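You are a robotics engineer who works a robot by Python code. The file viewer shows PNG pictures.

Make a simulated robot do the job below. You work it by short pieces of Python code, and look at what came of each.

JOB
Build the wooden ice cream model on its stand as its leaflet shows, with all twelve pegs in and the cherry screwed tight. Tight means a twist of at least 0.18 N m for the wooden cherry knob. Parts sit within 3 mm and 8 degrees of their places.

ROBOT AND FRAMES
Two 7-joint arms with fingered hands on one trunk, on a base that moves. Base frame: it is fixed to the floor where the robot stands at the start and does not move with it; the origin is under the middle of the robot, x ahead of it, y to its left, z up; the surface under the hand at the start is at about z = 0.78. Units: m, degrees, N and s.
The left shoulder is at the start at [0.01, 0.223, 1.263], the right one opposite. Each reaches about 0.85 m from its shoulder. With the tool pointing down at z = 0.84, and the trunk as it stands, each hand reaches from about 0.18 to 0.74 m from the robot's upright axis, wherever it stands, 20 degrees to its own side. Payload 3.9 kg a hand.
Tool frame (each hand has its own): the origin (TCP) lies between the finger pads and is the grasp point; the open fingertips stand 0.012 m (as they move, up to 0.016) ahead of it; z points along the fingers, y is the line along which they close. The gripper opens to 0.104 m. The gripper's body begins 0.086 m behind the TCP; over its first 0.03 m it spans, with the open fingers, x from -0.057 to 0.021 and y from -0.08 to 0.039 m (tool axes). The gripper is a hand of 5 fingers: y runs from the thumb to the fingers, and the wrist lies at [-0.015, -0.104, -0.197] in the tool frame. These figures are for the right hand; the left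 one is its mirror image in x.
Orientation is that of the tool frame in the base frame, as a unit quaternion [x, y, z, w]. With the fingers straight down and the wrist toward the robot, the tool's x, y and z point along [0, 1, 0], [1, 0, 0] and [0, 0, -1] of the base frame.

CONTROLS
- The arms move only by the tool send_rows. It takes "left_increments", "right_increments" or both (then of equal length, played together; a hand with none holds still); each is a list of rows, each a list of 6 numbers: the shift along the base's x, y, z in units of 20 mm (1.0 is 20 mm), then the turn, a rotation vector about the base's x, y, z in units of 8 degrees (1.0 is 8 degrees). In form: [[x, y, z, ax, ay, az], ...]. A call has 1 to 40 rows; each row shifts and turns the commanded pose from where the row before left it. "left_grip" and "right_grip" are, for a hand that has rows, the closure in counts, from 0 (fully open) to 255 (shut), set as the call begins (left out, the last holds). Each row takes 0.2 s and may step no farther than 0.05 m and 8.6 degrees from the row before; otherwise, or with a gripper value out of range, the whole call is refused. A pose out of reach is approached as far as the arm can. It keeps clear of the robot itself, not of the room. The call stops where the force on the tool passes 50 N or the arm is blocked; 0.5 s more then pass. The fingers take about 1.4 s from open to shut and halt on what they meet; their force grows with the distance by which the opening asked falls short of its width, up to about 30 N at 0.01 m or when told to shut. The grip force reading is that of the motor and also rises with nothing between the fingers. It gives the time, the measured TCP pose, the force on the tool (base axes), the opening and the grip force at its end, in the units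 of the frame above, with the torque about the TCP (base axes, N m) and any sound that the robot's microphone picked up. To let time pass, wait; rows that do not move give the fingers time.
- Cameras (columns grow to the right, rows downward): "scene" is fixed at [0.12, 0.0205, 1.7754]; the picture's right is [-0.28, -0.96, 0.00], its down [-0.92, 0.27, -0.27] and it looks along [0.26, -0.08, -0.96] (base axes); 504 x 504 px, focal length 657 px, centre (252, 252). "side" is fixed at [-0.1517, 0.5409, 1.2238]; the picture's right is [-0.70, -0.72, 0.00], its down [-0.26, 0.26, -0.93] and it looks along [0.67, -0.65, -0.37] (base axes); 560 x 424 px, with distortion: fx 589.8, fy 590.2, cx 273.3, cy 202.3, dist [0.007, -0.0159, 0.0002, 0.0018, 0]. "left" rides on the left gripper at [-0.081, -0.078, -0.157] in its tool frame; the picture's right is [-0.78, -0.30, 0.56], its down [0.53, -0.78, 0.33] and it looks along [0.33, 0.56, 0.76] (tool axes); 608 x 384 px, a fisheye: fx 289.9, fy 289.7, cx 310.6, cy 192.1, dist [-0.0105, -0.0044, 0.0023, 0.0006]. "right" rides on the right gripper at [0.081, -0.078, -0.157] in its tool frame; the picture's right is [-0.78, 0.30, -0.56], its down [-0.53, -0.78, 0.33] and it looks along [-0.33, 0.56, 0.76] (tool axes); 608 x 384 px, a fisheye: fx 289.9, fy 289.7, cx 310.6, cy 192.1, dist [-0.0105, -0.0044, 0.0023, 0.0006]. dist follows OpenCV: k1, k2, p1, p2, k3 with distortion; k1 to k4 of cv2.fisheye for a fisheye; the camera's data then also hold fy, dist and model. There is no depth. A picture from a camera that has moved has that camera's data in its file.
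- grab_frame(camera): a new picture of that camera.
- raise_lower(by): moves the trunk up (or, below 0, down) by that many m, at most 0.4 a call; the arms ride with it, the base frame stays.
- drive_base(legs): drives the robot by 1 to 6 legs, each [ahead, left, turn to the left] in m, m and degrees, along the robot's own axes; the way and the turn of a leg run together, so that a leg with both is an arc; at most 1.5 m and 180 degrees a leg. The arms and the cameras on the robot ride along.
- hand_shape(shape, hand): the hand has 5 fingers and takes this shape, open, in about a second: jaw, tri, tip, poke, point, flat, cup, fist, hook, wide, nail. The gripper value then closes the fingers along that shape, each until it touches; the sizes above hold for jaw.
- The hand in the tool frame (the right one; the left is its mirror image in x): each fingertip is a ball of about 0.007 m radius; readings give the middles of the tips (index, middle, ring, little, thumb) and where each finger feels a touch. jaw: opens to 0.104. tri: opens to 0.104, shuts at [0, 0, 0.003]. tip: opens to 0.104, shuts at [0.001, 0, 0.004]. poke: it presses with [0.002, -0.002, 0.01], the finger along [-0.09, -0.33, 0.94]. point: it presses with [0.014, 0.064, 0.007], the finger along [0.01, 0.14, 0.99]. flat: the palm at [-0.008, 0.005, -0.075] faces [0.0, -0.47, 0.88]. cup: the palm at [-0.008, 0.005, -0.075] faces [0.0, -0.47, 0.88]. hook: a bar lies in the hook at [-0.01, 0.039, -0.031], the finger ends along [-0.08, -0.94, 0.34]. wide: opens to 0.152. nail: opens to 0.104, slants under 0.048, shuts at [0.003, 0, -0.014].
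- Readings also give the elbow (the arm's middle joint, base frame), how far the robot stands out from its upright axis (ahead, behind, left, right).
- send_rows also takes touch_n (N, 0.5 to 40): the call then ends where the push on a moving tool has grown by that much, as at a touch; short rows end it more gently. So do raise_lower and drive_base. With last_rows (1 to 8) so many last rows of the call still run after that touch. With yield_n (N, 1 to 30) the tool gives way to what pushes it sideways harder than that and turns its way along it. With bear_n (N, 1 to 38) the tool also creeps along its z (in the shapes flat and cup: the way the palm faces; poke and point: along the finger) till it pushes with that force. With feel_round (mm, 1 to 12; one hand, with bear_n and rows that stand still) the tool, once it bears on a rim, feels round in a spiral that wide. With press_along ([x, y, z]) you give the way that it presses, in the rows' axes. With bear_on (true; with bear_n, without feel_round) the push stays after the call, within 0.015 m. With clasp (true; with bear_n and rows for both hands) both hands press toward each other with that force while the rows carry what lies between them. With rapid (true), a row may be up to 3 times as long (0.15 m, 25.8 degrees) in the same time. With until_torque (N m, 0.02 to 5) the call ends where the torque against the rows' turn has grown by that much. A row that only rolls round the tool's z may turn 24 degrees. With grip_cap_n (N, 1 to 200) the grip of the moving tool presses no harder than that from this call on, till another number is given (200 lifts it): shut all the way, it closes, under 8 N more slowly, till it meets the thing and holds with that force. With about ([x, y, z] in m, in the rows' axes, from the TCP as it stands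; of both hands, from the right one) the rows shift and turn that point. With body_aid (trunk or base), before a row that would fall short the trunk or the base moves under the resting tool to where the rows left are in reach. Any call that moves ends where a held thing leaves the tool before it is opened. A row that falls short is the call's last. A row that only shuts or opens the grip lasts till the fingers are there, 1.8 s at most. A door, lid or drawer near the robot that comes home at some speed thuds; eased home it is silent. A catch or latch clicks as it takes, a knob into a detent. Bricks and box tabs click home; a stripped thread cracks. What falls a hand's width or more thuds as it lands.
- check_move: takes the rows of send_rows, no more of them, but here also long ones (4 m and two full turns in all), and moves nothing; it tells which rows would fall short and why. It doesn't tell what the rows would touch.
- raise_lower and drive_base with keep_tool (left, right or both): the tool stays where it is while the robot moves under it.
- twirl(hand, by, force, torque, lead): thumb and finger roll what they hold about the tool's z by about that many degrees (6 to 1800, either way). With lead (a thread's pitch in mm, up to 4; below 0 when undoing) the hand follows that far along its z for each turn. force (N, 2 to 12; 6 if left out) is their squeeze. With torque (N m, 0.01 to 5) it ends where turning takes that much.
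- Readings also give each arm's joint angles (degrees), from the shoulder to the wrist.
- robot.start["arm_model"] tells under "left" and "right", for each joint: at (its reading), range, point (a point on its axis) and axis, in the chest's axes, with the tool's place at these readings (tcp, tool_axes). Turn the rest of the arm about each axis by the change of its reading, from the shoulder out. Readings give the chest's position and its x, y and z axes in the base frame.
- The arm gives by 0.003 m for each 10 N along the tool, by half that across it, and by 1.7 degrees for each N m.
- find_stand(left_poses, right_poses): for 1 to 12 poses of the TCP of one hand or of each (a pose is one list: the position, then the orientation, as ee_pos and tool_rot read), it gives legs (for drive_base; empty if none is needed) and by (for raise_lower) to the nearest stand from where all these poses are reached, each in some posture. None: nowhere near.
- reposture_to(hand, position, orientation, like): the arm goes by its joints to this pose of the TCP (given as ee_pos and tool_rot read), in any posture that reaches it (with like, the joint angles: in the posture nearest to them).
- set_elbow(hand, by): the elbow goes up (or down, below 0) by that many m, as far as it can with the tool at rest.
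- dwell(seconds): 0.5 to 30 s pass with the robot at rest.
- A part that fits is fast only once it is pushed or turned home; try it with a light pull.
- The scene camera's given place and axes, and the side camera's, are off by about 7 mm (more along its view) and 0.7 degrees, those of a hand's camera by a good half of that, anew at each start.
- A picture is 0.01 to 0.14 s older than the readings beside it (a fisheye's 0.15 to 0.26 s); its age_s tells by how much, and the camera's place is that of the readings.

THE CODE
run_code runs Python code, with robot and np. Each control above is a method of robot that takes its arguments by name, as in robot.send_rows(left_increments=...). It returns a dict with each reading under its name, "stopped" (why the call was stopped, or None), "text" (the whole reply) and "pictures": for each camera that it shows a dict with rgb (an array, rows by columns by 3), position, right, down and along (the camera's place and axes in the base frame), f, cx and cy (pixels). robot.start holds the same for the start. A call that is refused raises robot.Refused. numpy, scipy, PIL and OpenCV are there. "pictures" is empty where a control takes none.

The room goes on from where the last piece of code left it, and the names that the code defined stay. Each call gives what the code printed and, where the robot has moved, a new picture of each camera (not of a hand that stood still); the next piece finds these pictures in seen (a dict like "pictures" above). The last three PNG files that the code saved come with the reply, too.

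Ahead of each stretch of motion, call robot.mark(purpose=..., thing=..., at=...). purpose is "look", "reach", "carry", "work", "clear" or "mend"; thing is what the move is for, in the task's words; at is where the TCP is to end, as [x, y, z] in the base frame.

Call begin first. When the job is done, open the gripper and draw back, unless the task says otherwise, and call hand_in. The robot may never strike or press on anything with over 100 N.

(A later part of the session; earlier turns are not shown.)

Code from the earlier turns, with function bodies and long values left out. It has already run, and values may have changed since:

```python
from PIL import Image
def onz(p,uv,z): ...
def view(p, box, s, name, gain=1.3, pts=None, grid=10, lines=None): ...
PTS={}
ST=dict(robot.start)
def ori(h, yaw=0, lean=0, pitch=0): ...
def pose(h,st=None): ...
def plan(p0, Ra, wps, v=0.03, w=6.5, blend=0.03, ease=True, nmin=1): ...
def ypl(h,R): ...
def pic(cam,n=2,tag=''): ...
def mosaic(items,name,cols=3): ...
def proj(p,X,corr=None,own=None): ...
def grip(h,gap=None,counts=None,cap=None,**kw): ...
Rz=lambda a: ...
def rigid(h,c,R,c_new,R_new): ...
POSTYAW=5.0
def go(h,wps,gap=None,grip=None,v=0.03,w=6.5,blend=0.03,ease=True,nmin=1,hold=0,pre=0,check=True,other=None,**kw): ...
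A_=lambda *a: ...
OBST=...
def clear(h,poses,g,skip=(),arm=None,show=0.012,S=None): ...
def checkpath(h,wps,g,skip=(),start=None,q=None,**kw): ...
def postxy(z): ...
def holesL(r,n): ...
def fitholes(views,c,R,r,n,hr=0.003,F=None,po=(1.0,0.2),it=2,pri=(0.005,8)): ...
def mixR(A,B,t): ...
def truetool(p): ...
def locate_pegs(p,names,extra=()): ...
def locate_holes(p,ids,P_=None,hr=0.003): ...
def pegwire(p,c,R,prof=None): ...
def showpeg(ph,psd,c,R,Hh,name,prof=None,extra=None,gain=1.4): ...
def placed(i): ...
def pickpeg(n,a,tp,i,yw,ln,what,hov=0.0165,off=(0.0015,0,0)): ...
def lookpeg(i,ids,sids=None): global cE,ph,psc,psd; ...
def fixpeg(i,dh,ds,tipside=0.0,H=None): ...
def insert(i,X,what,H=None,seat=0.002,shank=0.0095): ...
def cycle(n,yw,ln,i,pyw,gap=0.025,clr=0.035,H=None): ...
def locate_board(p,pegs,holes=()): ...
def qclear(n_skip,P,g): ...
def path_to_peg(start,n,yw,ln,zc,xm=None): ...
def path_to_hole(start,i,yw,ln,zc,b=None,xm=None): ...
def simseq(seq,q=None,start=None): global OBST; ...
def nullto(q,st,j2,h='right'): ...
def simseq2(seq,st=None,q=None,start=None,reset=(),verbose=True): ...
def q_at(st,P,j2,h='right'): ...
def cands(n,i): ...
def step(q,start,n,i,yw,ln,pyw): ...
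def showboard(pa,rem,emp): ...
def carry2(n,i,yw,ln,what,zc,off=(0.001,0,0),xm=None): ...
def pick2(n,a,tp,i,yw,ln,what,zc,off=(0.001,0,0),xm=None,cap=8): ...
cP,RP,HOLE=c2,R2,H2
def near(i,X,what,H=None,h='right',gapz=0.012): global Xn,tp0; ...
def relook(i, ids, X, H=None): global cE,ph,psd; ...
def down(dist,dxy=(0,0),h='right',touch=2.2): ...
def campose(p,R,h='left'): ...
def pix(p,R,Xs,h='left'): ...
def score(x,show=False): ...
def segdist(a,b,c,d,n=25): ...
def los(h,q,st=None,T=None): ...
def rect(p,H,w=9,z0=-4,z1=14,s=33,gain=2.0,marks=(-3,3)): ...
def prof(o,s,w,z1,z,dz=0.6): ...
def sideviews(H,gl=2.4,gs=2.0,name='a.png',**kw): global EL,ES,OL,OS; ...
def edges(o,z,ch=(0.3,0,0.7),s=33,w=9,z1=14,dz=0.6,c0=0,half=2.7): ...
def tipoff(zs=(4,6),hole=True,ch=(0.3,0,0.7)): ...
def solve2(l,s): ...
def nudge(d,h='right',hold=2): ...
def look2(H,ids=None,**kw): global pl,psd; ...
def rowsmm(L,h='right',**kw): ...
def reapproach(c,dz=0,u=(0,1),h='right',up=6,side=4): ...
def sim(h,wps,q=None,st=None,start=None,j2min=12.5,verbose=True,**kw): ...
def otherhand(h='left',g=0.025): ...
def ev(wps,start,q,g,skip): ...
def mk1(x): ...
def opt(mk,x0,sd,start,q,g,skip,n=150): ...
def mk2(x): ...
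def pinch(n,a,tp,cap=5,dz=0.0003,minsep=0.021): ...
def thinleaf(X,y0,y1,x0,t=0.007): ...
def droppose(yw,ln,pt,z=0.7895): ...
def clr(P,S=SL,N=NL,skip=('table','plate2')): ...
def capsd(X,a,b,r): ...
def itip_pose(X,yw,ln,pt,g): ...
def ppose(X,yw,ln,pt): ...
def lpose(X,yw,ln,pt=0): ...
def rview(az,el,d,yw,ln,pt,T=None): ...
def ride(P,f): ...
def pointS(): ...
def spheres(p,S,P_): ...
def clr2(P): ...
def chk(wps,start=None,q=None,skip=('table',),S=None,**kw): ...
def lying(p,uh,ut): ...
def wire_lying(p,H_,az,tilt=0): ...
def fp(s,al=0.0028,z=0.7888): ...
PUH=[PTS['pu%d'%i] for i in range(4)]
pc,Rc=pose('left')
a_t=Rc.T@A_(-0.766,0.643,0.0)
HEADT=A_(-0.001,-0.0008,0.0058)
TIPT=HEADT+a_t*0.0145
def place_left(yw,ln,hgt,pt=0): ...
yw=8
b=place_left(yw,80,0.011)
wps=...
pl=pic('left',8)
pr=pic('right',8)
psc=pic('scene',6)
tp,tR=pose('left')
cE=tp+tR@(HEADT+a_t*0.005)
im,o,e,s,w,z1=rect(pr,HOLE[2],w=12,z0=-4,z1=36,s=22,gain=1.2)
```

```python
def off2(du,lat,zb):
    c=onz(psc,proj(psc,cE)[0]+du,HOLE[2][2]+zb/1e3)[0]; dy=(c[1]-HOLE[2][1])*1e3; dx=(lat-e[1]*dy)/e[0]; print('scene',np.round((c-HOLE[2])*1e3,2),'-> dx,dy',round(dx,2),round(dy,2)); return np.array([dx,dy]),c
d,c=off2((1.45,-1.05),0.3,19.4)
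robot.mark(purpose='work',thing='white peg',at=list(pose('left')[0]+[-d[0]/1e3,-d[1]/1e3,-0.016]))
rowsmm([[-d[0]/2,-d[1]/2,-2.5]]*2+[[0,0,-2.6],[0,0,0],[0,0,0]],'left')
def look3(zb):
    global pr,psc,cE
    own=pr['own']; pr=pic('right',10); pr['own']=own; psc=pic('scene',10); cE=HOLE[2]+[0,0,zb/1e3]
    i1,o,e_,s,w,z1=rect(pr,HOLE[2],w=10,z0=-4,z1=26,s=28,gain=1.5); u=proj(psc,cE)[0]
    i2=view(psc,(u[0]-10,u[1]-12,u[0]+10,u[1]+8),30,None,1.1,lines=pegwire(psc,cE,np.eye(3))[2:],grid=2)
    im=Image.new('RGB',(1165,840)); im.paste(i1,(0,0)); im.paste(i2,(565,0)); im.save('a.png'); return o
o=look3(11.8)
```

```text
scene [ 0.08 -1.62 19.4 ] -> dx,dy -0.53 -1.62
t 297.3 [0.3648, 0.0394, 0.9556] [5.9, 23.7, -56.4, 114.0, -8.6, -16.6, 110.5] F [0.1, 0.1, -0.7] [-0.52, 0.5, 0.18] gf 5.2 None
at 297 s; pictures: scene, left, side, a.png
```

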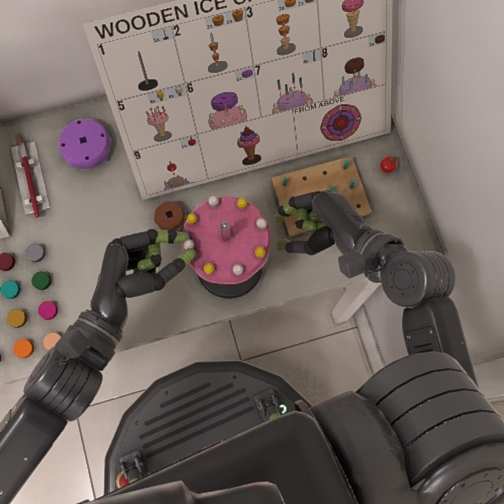

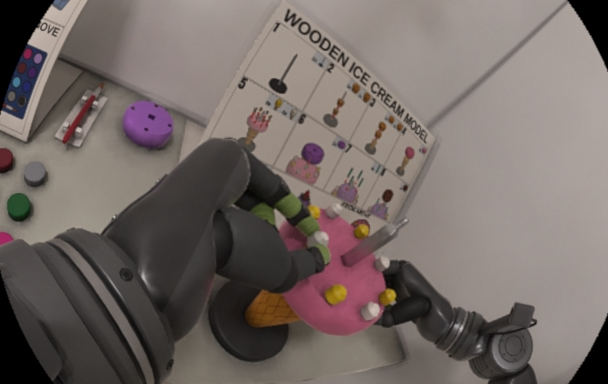

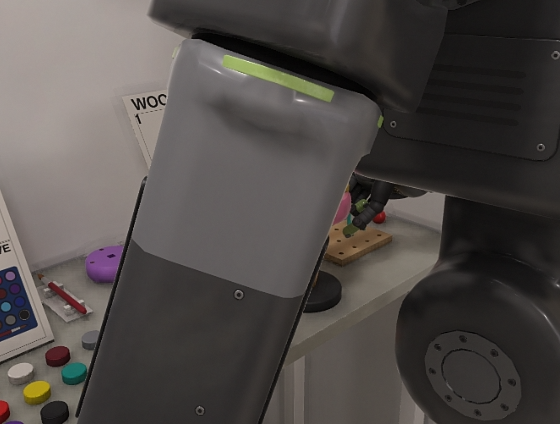

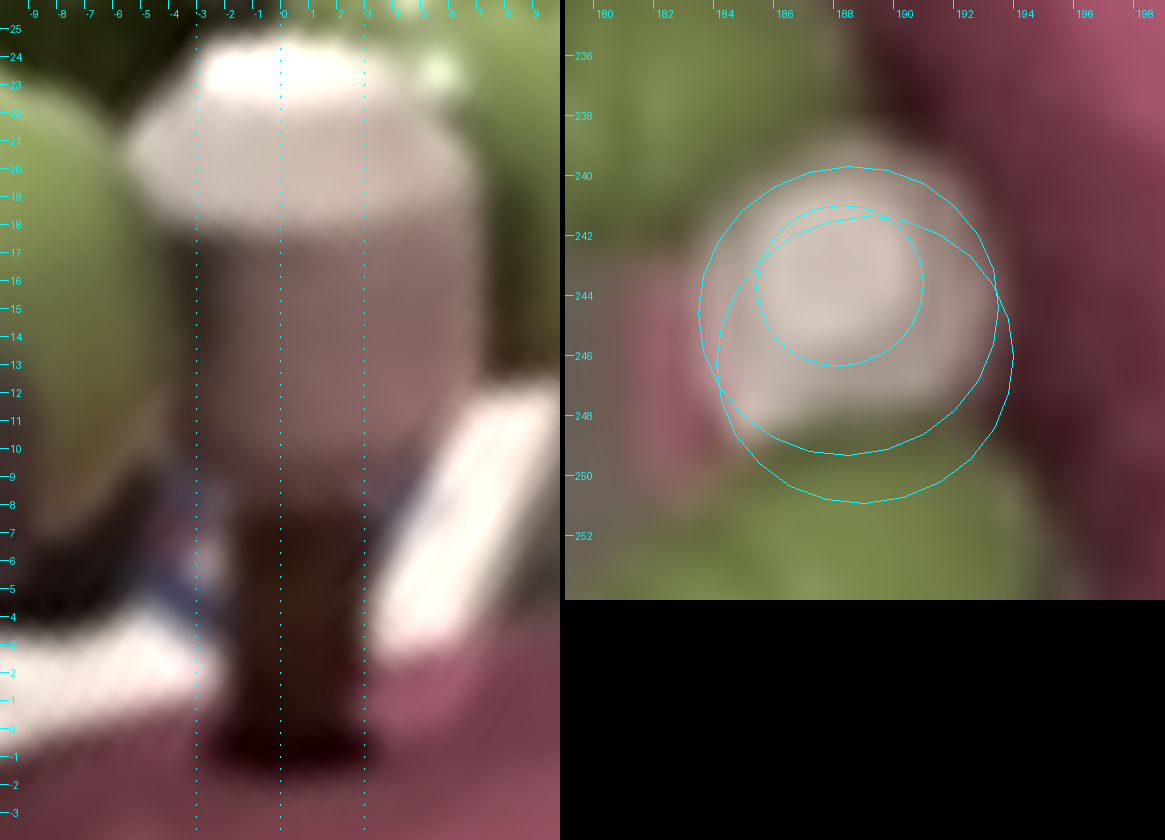

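```python
r=rowsmm([[-0.12,0,-0.45]]*2+[[0,0,-0.45]]*7+[[0,0,-0.7]]*5,'left',touch_n=1.4); o=look3(4.5)
```

```text
t 300.6 [0.3651, 0.0381, 0.9492] [5.4, 23.5, -56.1, 112.9, -8.9, -15.4, 110.3] F [-1.3, 0.0, 0.7] None gf 4.6 None
at 301 s; pictures: scene, left, side, a.png
```

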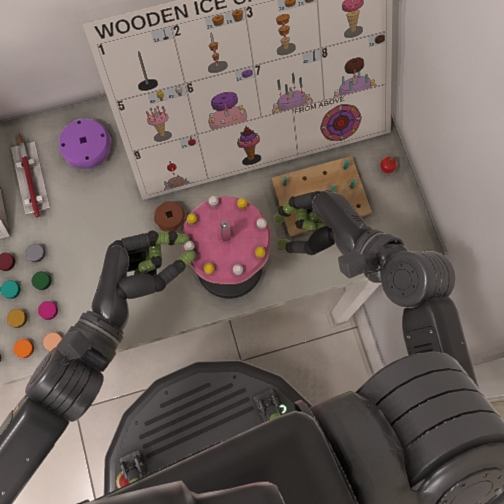

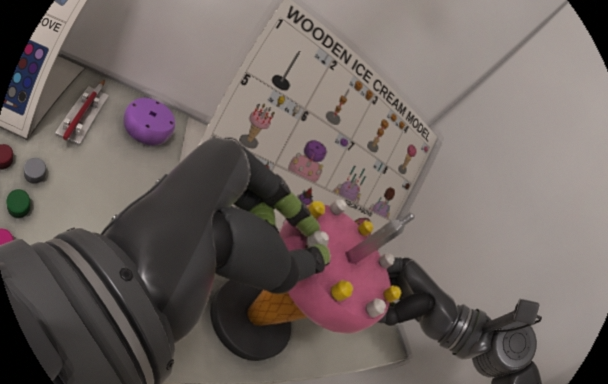

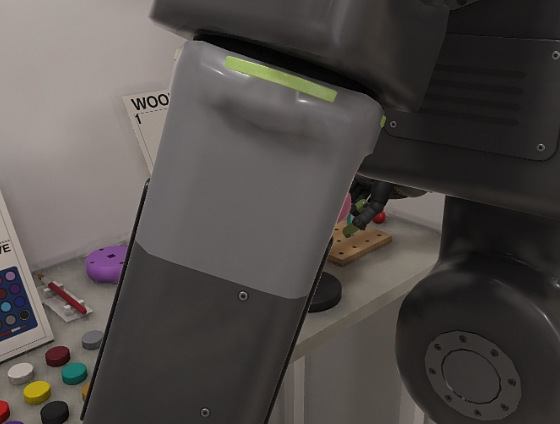

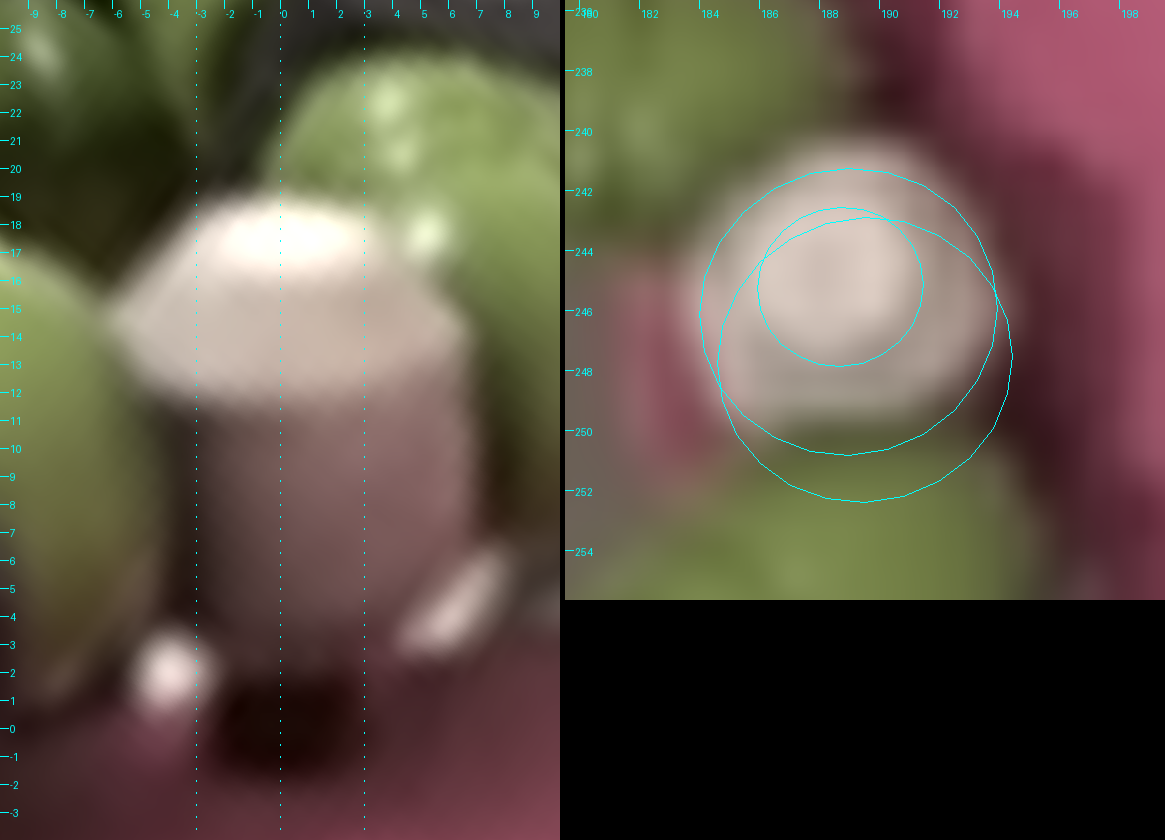

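```python
r=rowsmm([[0,0,-0.7]]*4,'left',touch_n=1.6)
placed(2)
PU_=A_(0.6257,0.1509,0.8094)
for phi in (20.7,-24.3):
  for ln in (15,20):
    Pk=lpose((PU_[0],PU_[1],PU_[2]-0.012),-0.5+phi,ln); Pl=lpose((0.3678,-0.0193,0.957),5+phi,ln); Ph=lpose((0.3678,-0.0193,1.031),5+phi,ln)
    pc,Rc=pose('left')
    w1=[(pc+[0,0.03,0.012],Rc),(A_(0.45,0.13,0.96),ori('left',10,50)),(A_(0.58,0.155,0.89),Pk[1]),(Pk[0]+[0,0,0.04],Pk[1]),Pk]
    print(phi,ln); q,o=checkpath('left',w1,0.095,skip=('pu','pink','peg1','peg2','peg3','table'),blend=0.015)
    w2=[(Pk[0]+[0,0,0.04],Pk[1]),(A_(0.5,0.13,0.97),Pk[1]),(Ph[0]+[0.03,0.04,0.012],Ph[1]),Ph,Pl]
    q,o=checkpath('left',w2,0.078,skip=('pu','table'),blend=0.015,start=Pk,q=q); clear('left',[Pl],0.09)
```

```text
t 301.9 [0.3655, 0.0389, 0.9468] [5.2, 23.3, -56.0, 112.2, -8.9, -14.7, 110.2] F [0.1, 0.3, 0.4] None gf 3.3 None
20.7 15
sim end q [ 53.   3. -78.  53.  20. -51.  85.] elbow [0.282 0.365 1.073] | min elbow edge y 0.301 at x 0.28 min wrist y 0.177 limit margin [ 71  26  69  25 142  46  60]
   clear: ('back', 27)
sim end q [  85.  -15. -109.  103.   47.  -95.  147.] elbow [0.338 0.271 1.232] | min elbow edge y 0.207 at x 0.34 min wrist y -0.005 limit margin [ 78   8  38  34 110  14  25]
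   clear: [('peg4', 5.2, 'ttip', 52), ('peg5', 5.3, 'ttip', 52), ('peg0', 5.6, 'itip', 52), ('peg1', 5.6, 'itip', 52), ('post', 5.9, 'curled', 52), ('pink', 11.2, 'ttip', 52)]
   clear: [('post', 5.9, 'curled', 0), ('peg4', 6.1, 'ttip', 0), ('peg5', 6.2, 'ttip', 0), ('peg0', 6.3, 'itip', 0), ('peg1', 6.4, 'itip', 0), ('pink', 11.2, 'ttip', 0)]
20.7 20
sim end q [ 52.   5. -77.  56.  19. -47.  87.] elbow [0.275 0.378 1.066] | min elbow edge y 0.314 at x 0.28 min wrist y 0.193 limit margin [ 71  28  70  25 143  50  60]
   clear: ('back', 27)
sim end q [  82.  -13. -109.  106.   41.  -95.  149.] elbow [0.339 0.285 1.218] | min elbow edge y 0.221 at x 0.34 min wrist y 0.010 limit margin [ 81  10  38  30 115  14  23]
   clear: [('peg4', 5.1, 'ttip', 52), ('peg5', 5.3, 'ttip', 52), ('peg0', 5.6, 'itip', 52), ('peg1', 5.6, 'itip', 52), ('post', 8.0, 'curled', 52), ('pink', 11.2, 'ttip', 52)]
   clear: [('peg4', 6.0, 'ttip', 0), ('peg5', 6.3, 'ttip', 0), ('peg0', 6.4, 'itip', 0), ('peg1', 6.4, 'itip', 0), ('post', 8.0, 'curled', 0), ('pink', 11.2, 'ttip', 0)]
-24.3 15
sim end q [ 62.   3. -88.  35.  92. -31.  -6.] elbow [0.305 0.367 1.109] | min elbow edge y 0.312 at x 0.30 min wrist y 0.225 limit margin [71 26 51 25 72 70 60]
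   clear: ('leaflet2', 20)
sim end q [  75.    4. -100.  111.   35.  -70.   95.] elbow [0.331 0.377 1.176] | min elbow edge y 0.317 at x 0.31 min wrist y 0.078 limit margin [86 26 47 29 72 41 77]
   clear: [('peg4', 5.2, 'ttip', 52), ('peg3', 5.3, 'ttip', 52), ('peg7', 5.4, 'itip', 52), ('peg0', 5.8, 'itip', 52), ('post', 5.9, 'curled', 52), ('pink', 11.2, 'ttip', 52)]
   clear: [('post', 5.9, 'curled', 0), ('peg4', 6.0, 'ttip', 0), ('peg3', 6.2, 'ttip', 0), ('peg7', 6.2, 'itip', 0), ('peg0', 6.6, 'itip', 0), ('pink', 11.2, 'ttip', 0)]
-24.3 20
sim end q [ 60.   1. -83.  29. 102. -33. -18.] elbow [0.303 0.358 1.105] | min elbow edge y 0.299 at x 0.30 min wrist y 0.225 limit margin [71 24 51 25 62 71 60]
   clear: [('leaflet2', 4.0, 'wrist', 40)]
sim end q [  74.    6. -100.  111.   34.  -64.   97.] elbow [0.328 0.393 1.174] | min elbow edge y 0.306 at x 0.30 min wrist y 0.093 limit margin [86 25 47 28 62 46 75]
   clear: [('peg4', 5.2, 'ttip', 52), ('peg3', 5.2, 'ttip', 52), ('peg7', 5.4, 'itip', 52), ('peg0', 5.8, 'itip', 52), ('leaflet2', 6.1, 'wrist', 0), ('post', 8.0, 'curled', 52), ('pink', 11.2, 'ttip', 52)]
   clear: [('peg4', 6.1, 'ttip', 0), ('peg3', 6.1, 'ttip', 0), ('peg7', 6.3, 'itip', 0), ('peg0', 6.6, 'itip', 0), ('post', 8.0, 'curled', 0), ('pink', 11.2, 'ttip', 0)]
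at 302 s; pictures: scene, left, side
```

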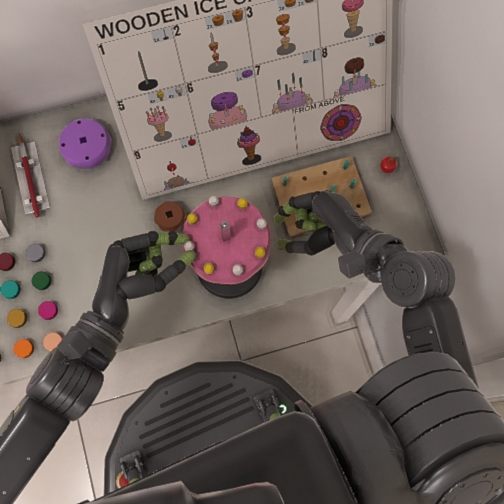

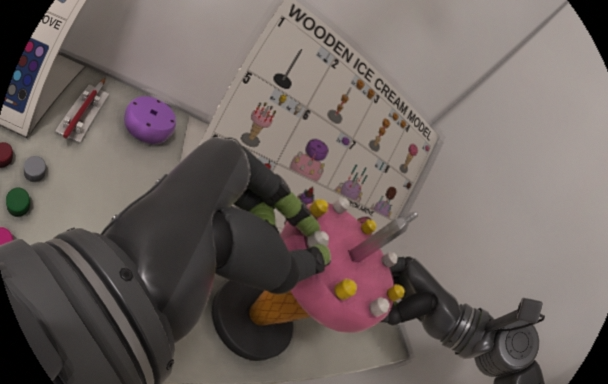

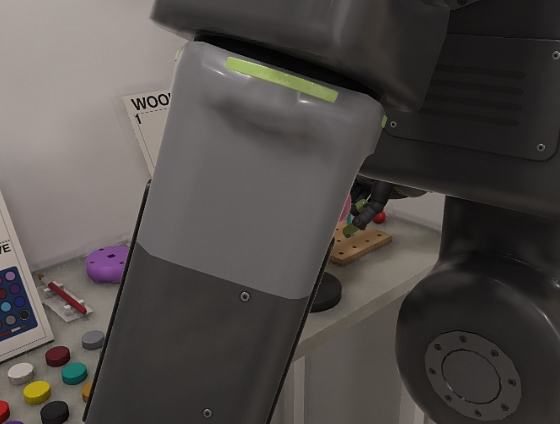

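```python
pc,Rc=pose('left'); PHI=-24.3
Pk=lpose((PU_[0],PU_[1],PU_[2]-0.011),-0.5+PHI,16)
robot.mark(purpose='clear',thing='white peg',at=list(pc+[0,0.04,0.02]))
w0=[(pc+[0,0.006,0.008],Rc),(pc+[0.01,0.045,0.02],ori('left',6,74))]
checkpath('left',w0,0.022,skip=('pink',),blend=0.005)
go('left',w0,gap=0.022,pre=2,v=0.014,blend=0.005,ease=False)
w1=[(A_(0.45,0.14,0.955),ori('left',-5,48)),(A_(0.58,0.153,0.885),ori('left',-20,18)),(Pk[0]+[0,0,0.045],Pk[1])]
checkpath('left',w1+[Pk],0.097,skip=('pu','table'),blend=0.015)
robot.mark(purpose='reach',thing='purple scoop',at=list(Pk[0]))
go('left',w1,gap=0.097,v=0.028,blend=0.015,hold=3)
pl=pic('left',6); pr=pic('right',6); psc=pic('scene',6)
view(pl,(200,130,450,384),4,'a.png',1.3,pts=proj(pl,np.array(PUH)),grid=20); view(pr,(0,30,300,330),3.4,'b.png',1.3,grid=0)
```

```text
sim end q [ 15.  34. -60. 119.  -0. -21. 111.] elbow [0.076 0.513 0.996] | min elbow edge y 0.383 at x 0.04 min wrist y 0.223 limit margin [ 71  47  87  25 156  94  61]
   clear: [('peg2', 3.6, 'ttip', 0)]
t 304.6 left [0.3734 0.0834 0.9676] yaw/lean/pitch [ 6.39 73.99  0.14] F [1.3, 0.8, -0.2] T [0.0, 0.0, 0.01] gap 0.0215 gf 0.0 
   q [13.9, 33.9, -59.0, 119.7, 0.0, -21.5, 110.3] elbow [0.0735, 0.5147, 0.9934] stopped None
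   > left joints allow a turn about the tool's z of: [360.0, -130.0]
   > stops so far: 1
sim end q [ 65.   2. -98.  35. 106. -28.  -9.] elbow [0.312 0.368 1.122] | min elbow edge y 0.313 at x 0.31 min wrist y 0.258 limit margin [82 25 32 24 58 87 62]
   clear: ('leaflet2', 17)
t 308.6 left [0.6301 0.1521 0.8457] yaw/lean/pitch [-24.77  15.95   0.24] F [-0.1, 0.2, -0.4] T [0.0, -0.01, 0.0] gap 0.0946 gf 0.1 
   q [72.5, 7.0, -105.1, 46.5, 103.4, -27.2, 4.2] elbow [0.3236, 0.3955, 1.1581] stopped None
   > left_mean force: [-0.05, -0.1, 0.01]
   > right_mean force: [-0.03, 0.01, 0.33]
   > left joints allow a turn about the tool's z of: [0.0, 0.0]
   > stops so far: 1
at 309 s; pictures: scene, left, side, a.png, b.png
```

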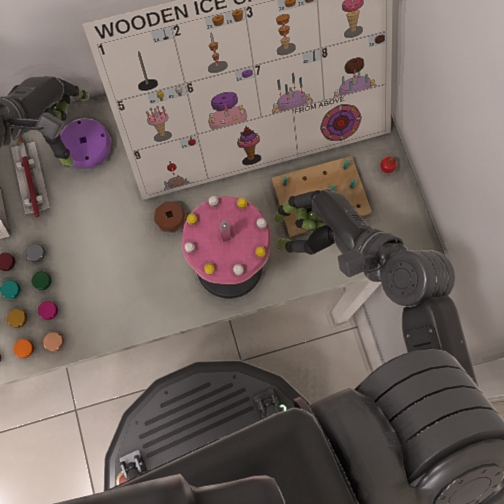

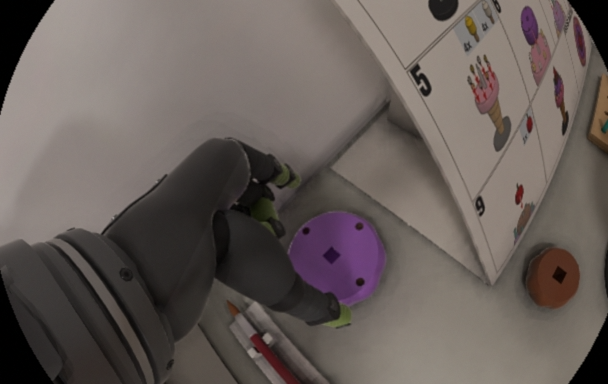

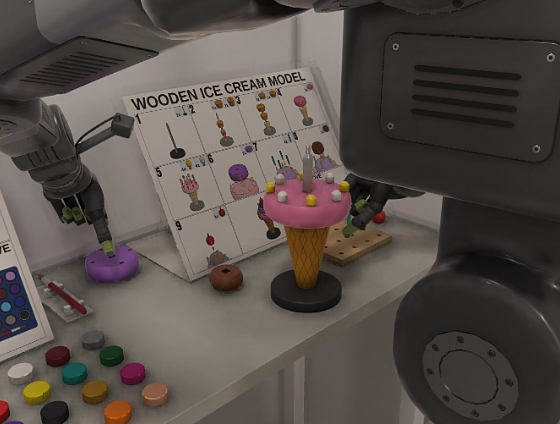

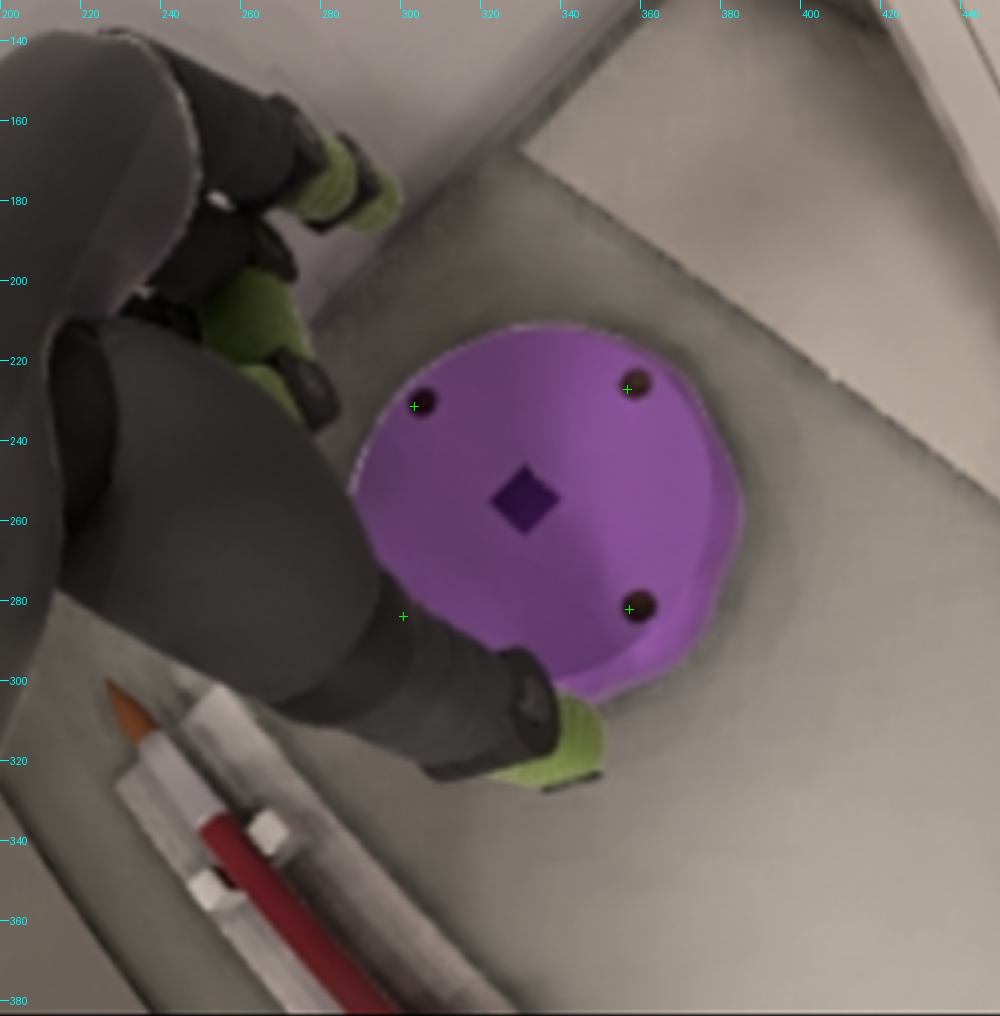

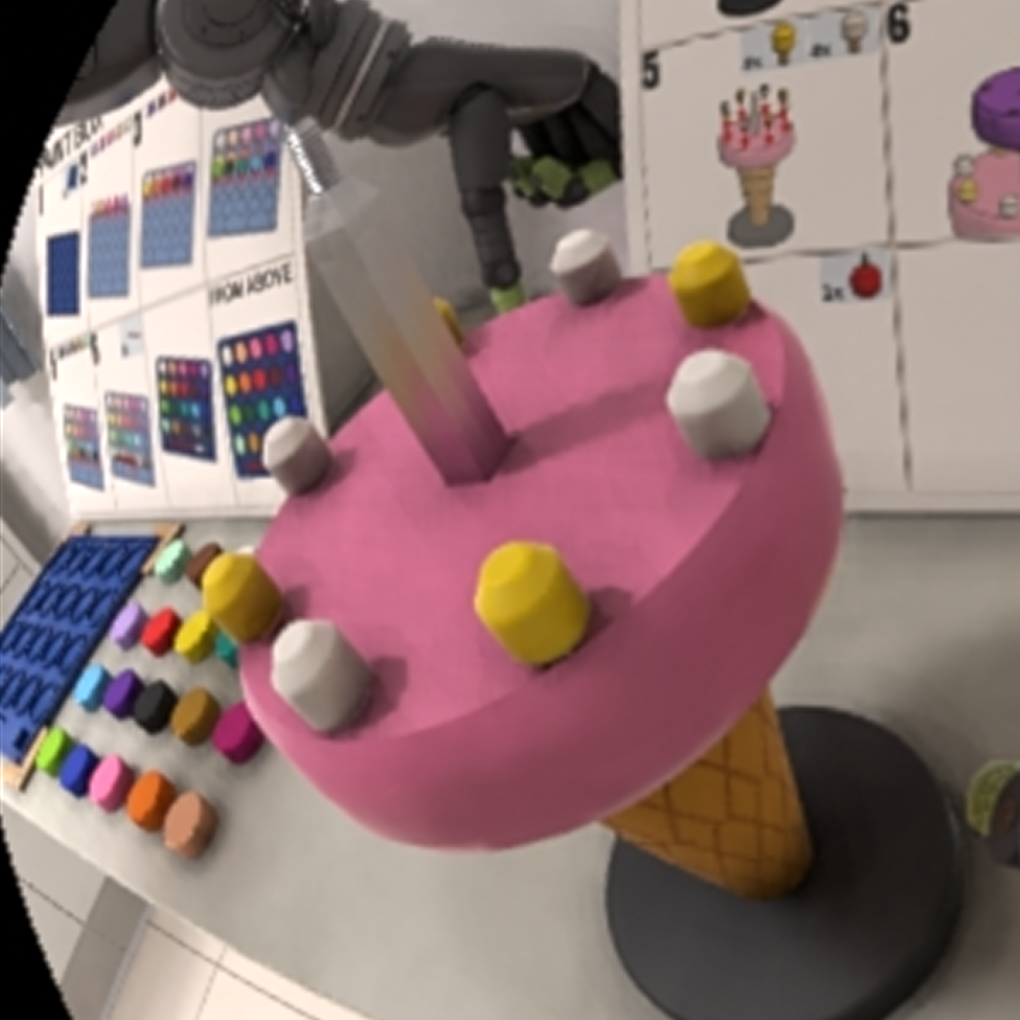

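```python
import inspect
print(PUH, PTS['pu'])
locate_holes(pl,[0,2,3],PUH)
tp,tR=truetool(pl); print(tp, ypl('left',tR), 'true-read',(tp-pose('left')[0])*1e3, ypl('left',pose('left')[1]))
print(Pk, ST['left_fingertips'], ST['left_finger_gap'])
u=proj(pl,PTS['pu'])[0]
view(pl,(u[0]-130,u[1]-110,u[0]+130,u[1]+110),4,'a.png',1.3,pts=proj(pl,np.vstack([PUH,PTS['pu']])),grid=20)
view(pl,(0,0,608,384),1.6,'b.png',1.2,grid=0)
```

```text
[array([0.6582, 0.1505, 0.8093]), array([0.6265, 0.1832, 0.8093]), array([0.5939, 0.1515, 0.8093]), array([0.625 , 0.1189, 0.8094])] [0.6257 0.1509 0.8094]
own [-0.9  0.7  1.1] [-0.08 -0.12  0.08] {0: 0.1, 2: 0.2, 3: 0.3}
[0.6311 0.1539 0.8456] [-24.6663  15.804    0.311 ] true-read [ 1.0007  1.8117 -0.0717] [-24.7723  15.9501   0.2441]
(array([0.6261, 0.1518, 0.802 ]), array([[ 0.4032,  0.9078, -0.1156],
       [ 0.8726, -0.4195, -0.2502],
       [-0.2756,  0.    , -0.9613]])) [[-0.0001, 0.0563, 0.0033], [0.0094, -0.004, -0.0466], [0.0257, -0.0065, -0.0552], [0.0358, -0.0085, -0.0617], [-0.0002, -0.0557, 0.002]] 0.0946
at 309 s; pictures: a.png, b.png
```

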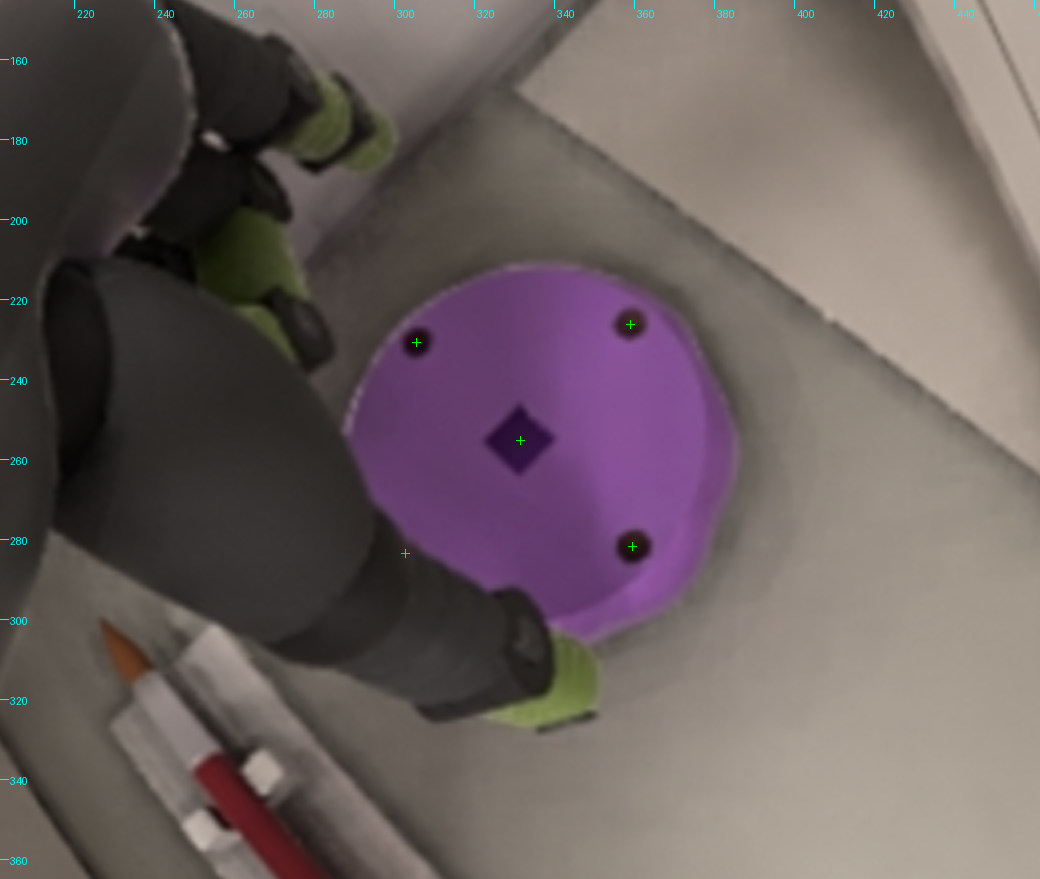

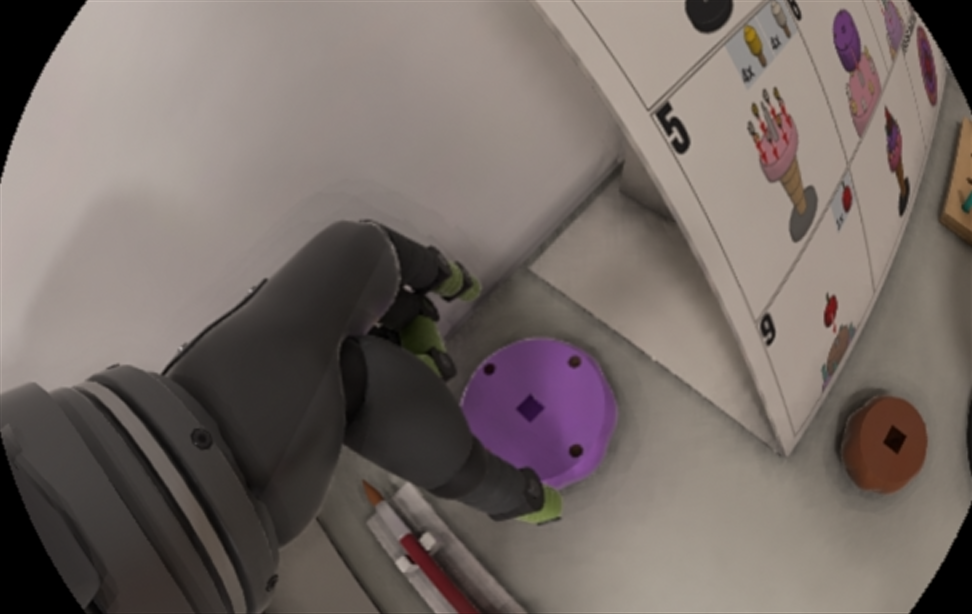

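```python
d=tp-pose('left')[0]
tg=(Pk[0]-d,Pk[1])
robot.mark(purpose='reach',thing='purple scoop',at=tg[0].tolist())
go('left',[(tg[0]+[0.001,0.0005,0.02],tg[1]),tg],v=0.014,blend=0.006,hold=1)
r=grip('left',counts=255,cap=9)
T=np.array(r['left_fingertips']); print(np.linalg.norm(T[0]-T[4]))
pl=pic('left',6)
u=proj(pl,PTS['pu'])[0]
view(pl,(u[0]-130,u[1]-110,u[0]+130,u[1]+110),4,'a.png',1.3,pts=proj(pl,np.vstack([PUH,PTS['pu']])),grid=20)
```

```text
t 310.1 left [0.6229 0.151  0.8031] yaw/lean/pitch [-24.76  15.85   0.18] F [0.1, -0.3, -0.7] T [-0.03, -0.03, 0.02] gap 0.0946 gf 0.1 
   q [66.1, 4.2, -101.2, 39.0, 104.4, -26.3, -3.8] elbow [0.3163, 0.3816, 1.1255] stopped None
   > left joints allow a turn about the tool's z of: [0.0, 0.0]
   > stops so far: 1
t 311.6 left [0.624  0.1508 0.8038] yaw/lean/pitch [-24.61  15.86   0.2 ] F [-0.2, -0.6, -0.2] T [-0.03, -0.05, 0.01] gap 0.0788 gf 8.9 
   q [66.2, 4.2, -101.2, 39.1, 104.4, -26.2, -3.7] elbow [0.3163, 0.3816, 1.1255] stopped None
   > left_mean force: [0.26, 0.08, 0.15]
   > left_touch: [[-0.0006, 0.0413, 0.0049], -, -, -, [0.0014, -0.0386, 0.0033]]
   > right_mean force: [-0.17, -0.15, 0.26]
   > left joints allow a turn about the tool's z of: [0.0, 0.0]
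   > stops so far: 1
   tips [[0.0, 0.0466, 0.0053], [0.0084, -0.0039, -0.0519], [0.025, -0.007, -0.0604], [0.0356, -0.0082, -0.0644], [0.0008, -0.0469, 0.0027]]
0.09353956382194649
at 312 s; pictures: scene, left, side, a.png
```

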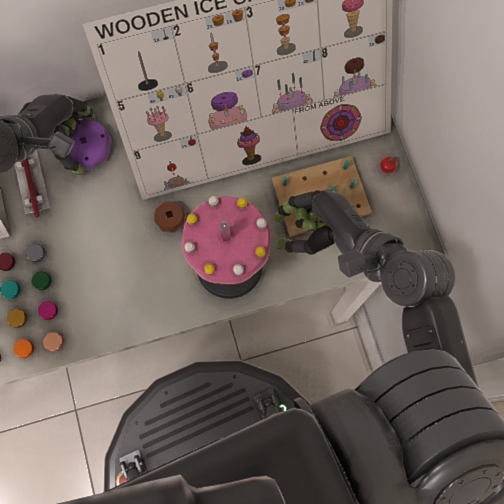

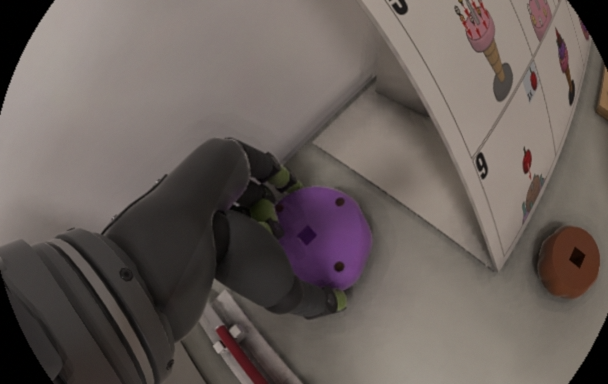

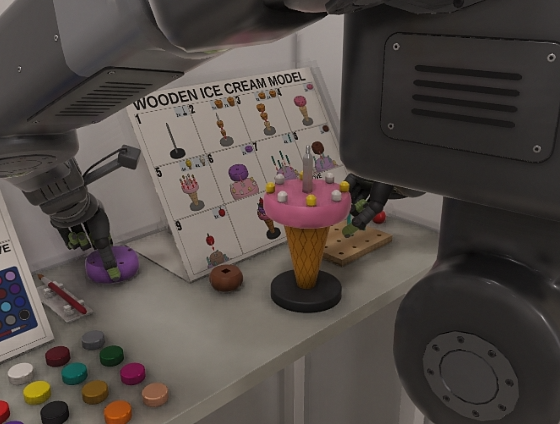

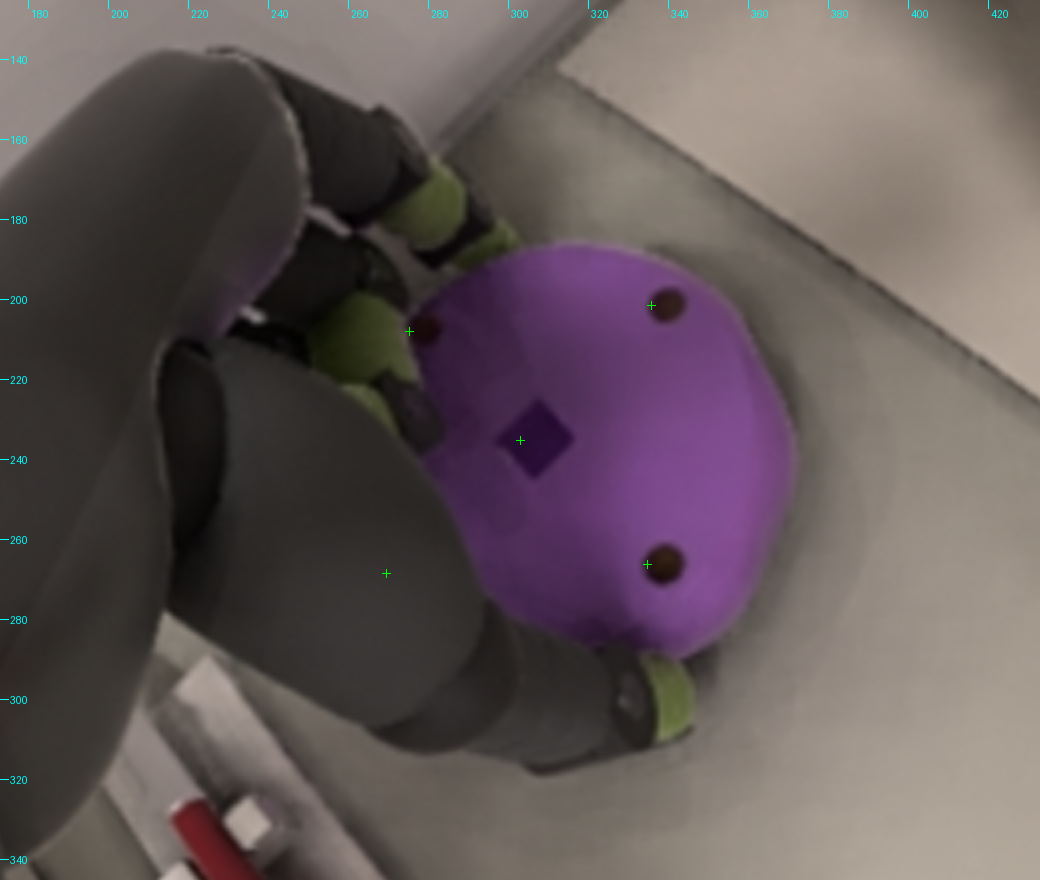

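```python
pl['own']=np.zeros(6)
def holefit_hand(p,c,R,ids,r=0.032,n=4):
    return fitholes([(p,ids)],c,R,r,n)
c0=PTS['pu']+np.array([-0.001,-0.0018,0.0]); 
cU,RU=fitholes([(pl,[2,3,'c'])],c0,Rz(-0.5),0.032,4,pri=(0.003,0.3))
tp_,tR_=pose('left'); print('in tool',tR_.T@(cU-tp_))
hov=rigid('left',cU,RU,postxy(1.042),Rz(POSTYAW)); print(hov[0],ypl('left',hov[1]))
wps=[(tp_+[0,0,0.04],tR_),(A_(0.5,0.13,0.97),mixR(tR_,hov[1],0.5)),(hov[0]+[0.03,0.04,0.012],hov[1]),hov]
print(list(OBST))
q,o=checkpath('left',wps,0.079,skip=('pu',))
print(q)
# scoop clearance along path
pp=plan(tp_,tR_,wps,v=0.005)
off=tR_.T@(cU-tp_)
best={}
for P1,R1 in pp:
    cc=P1+R1@off; a=np.linspace(0,2*np.pi,24); pts_=np.vstack([cc+np.stack([0.04*np.cos(a),0.04*np.sin(a),0*a+dz_],1) for dz_ in (-0.005,-0.015,-0.03)])
    for k,f in OBST.items():
        if k in('pu','table'): continue
        best[k]=min(best.get(k,9),f(pts_).min())
print({k:round(v*1e3) for k,v in best.items() if v<0.05})
```

```text
c [0.624  0.1491 0.8086] yaw,tiltY,tiltX [-1.11  0.03  0.06] sd [0.36 0.11 0.72 0.28 0.29 0.2 ] own [0. 0. 0. 0. 0. 0.] err [[0.4, 0.1, 0.3]]
in tool [-0.0028  0.0007 -0.0042]
[ 0.3677 -0.0179  1.0372] [-18.4969  15.8971   0.1536]
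['wall', 'back', 'table', 'leaflet', 'leaflet2', 'post', 'foot', 'board', 'cherry', 'pen', 'pu', 'br', 'g1', 'g2', 'g3', 'g4', 'cone', 'cone2', 'pink', 'peg5', 'peg6', 'peg7', 'peg0', 'pots', 'peg3', 'peg4', 'peg1', 'plate2', 'hand', 'peg2']
sim end q [  97.    2. -103.  115.   51.  -63.  106.] elbow [0.344 0.368 1.299] | min elbow edge y 0.307 at x 0.34 min wrist y 0.080 limit margin [72 25 28 29 60 52 66]
   clear: ('table', 19)
[  97.2236    1.8277 -103.0642  114.9386   50.5702  -63.392   106.1757]
{'leaflet': 13, 'post': 14, 'pen': 43, 'peg1': 40}
at 312 s; pictures: none, as the robot has not moved
```

```python
hov=rigid('left',cU,RU,postxy(1.044),Rz(POSTYAW))
wps=[(tp_+[-0.005,0.002,0.04],tR_),(A_(0.5,0.155,0.97),mixR(tR_,hov[1],0.5)),(hov[0]+[0.025,0.04,0.012],hov[1]),hov]
q,o=checkpath('left',wps,0.079,skip=('pu',))
pp=plan(tp_,tR_,wps,v=0.005); best={}
for P1,R1 in pp:
    cc=P1+R1@off; a=np.linspace(0,2*np.pi,24); pts_=np.vstack([cc+np.stack([0.04*np.cos(a),0.04*np.sin(a),0*a+dz_],1) for dz_ in (-0.005,-0.015,-0.03)])
    for k,f in OBST.items():
        if k in('pu','table'): continue
        best[k]=min(best.get(k,9),f(pts_).min())
print({k:round(v*1e3) for k,v in best.items() if v<0.05})
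assert best['leaflet']>0.018
robot.mark(purpose='carry',thing='purple scoop',at=rigid('left',cU,RU,postxy(0.969),Rz(POSTYAW))[0].tolist())
go('left',wps,v=0.028,hold=2)
OBST.pop('pu',None)
pl=pic('left',8); pr=pic('right',8); psd=pic('side',8); psc=pic('scene',8)
tp2,tR2=pose('left'); cH=tp2+tR2@off; RH=tR2@tR_.T@RU
PH=np.array([cH+RH@x for x in holesL(0.032,4)]+[cH])
mosaic([(p,proj(p,cH-[0,0,0.03])[0],r_,1.3,dict(pts=proj(p,np.vstack([PH,postxy(1.0045)])),grid=20)) for p,r_ in ((pl,110),(pr,90),(psd,70),(psc,70))],'a.png',2)
```

```text
sim end q [  97.    2. -102.  115.   51.  -64.  106.] elbow [0.344 0.369 1.298] | min elbow edge y 0.308 at x 0.34 min wrist y 0.080 limit margin [72 25 28 28 60 51 66]
   clear: ('table', 19)
{'leaflet': 23, 'post': 16, 'pen': 43, 'peg1': 44}
t 316.4 left [ 0.3681 -0.018   1.0387] yaw/lean/pitch [-19.09  15.93   0.21] F [0.6, -0.2, -0.3] T [0.03, -0.04, -0.01] gap 0.0777 gf 8.5 
   q [98.4, 1.9, -103.3, 115.1, 51.3, -62.3, 106.1] elbow [0.3448, 0.3734, 1.3029] stopped None
   > left_mean force: [0.03, 0.06, -1.14]
   > left_touch: [[-0.0007, 0.0409, 0.0051], -, -, -, [0.0007, -0.0396, 0.0044]]
   > right_mean force: [-0.17, 0.01, 0.08]
   > left joints allow a turn about the tool's z of: [120.0, -100.0]
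   > stops so far: 1
at 316 s; pictures: scene, left, side, a.png
```

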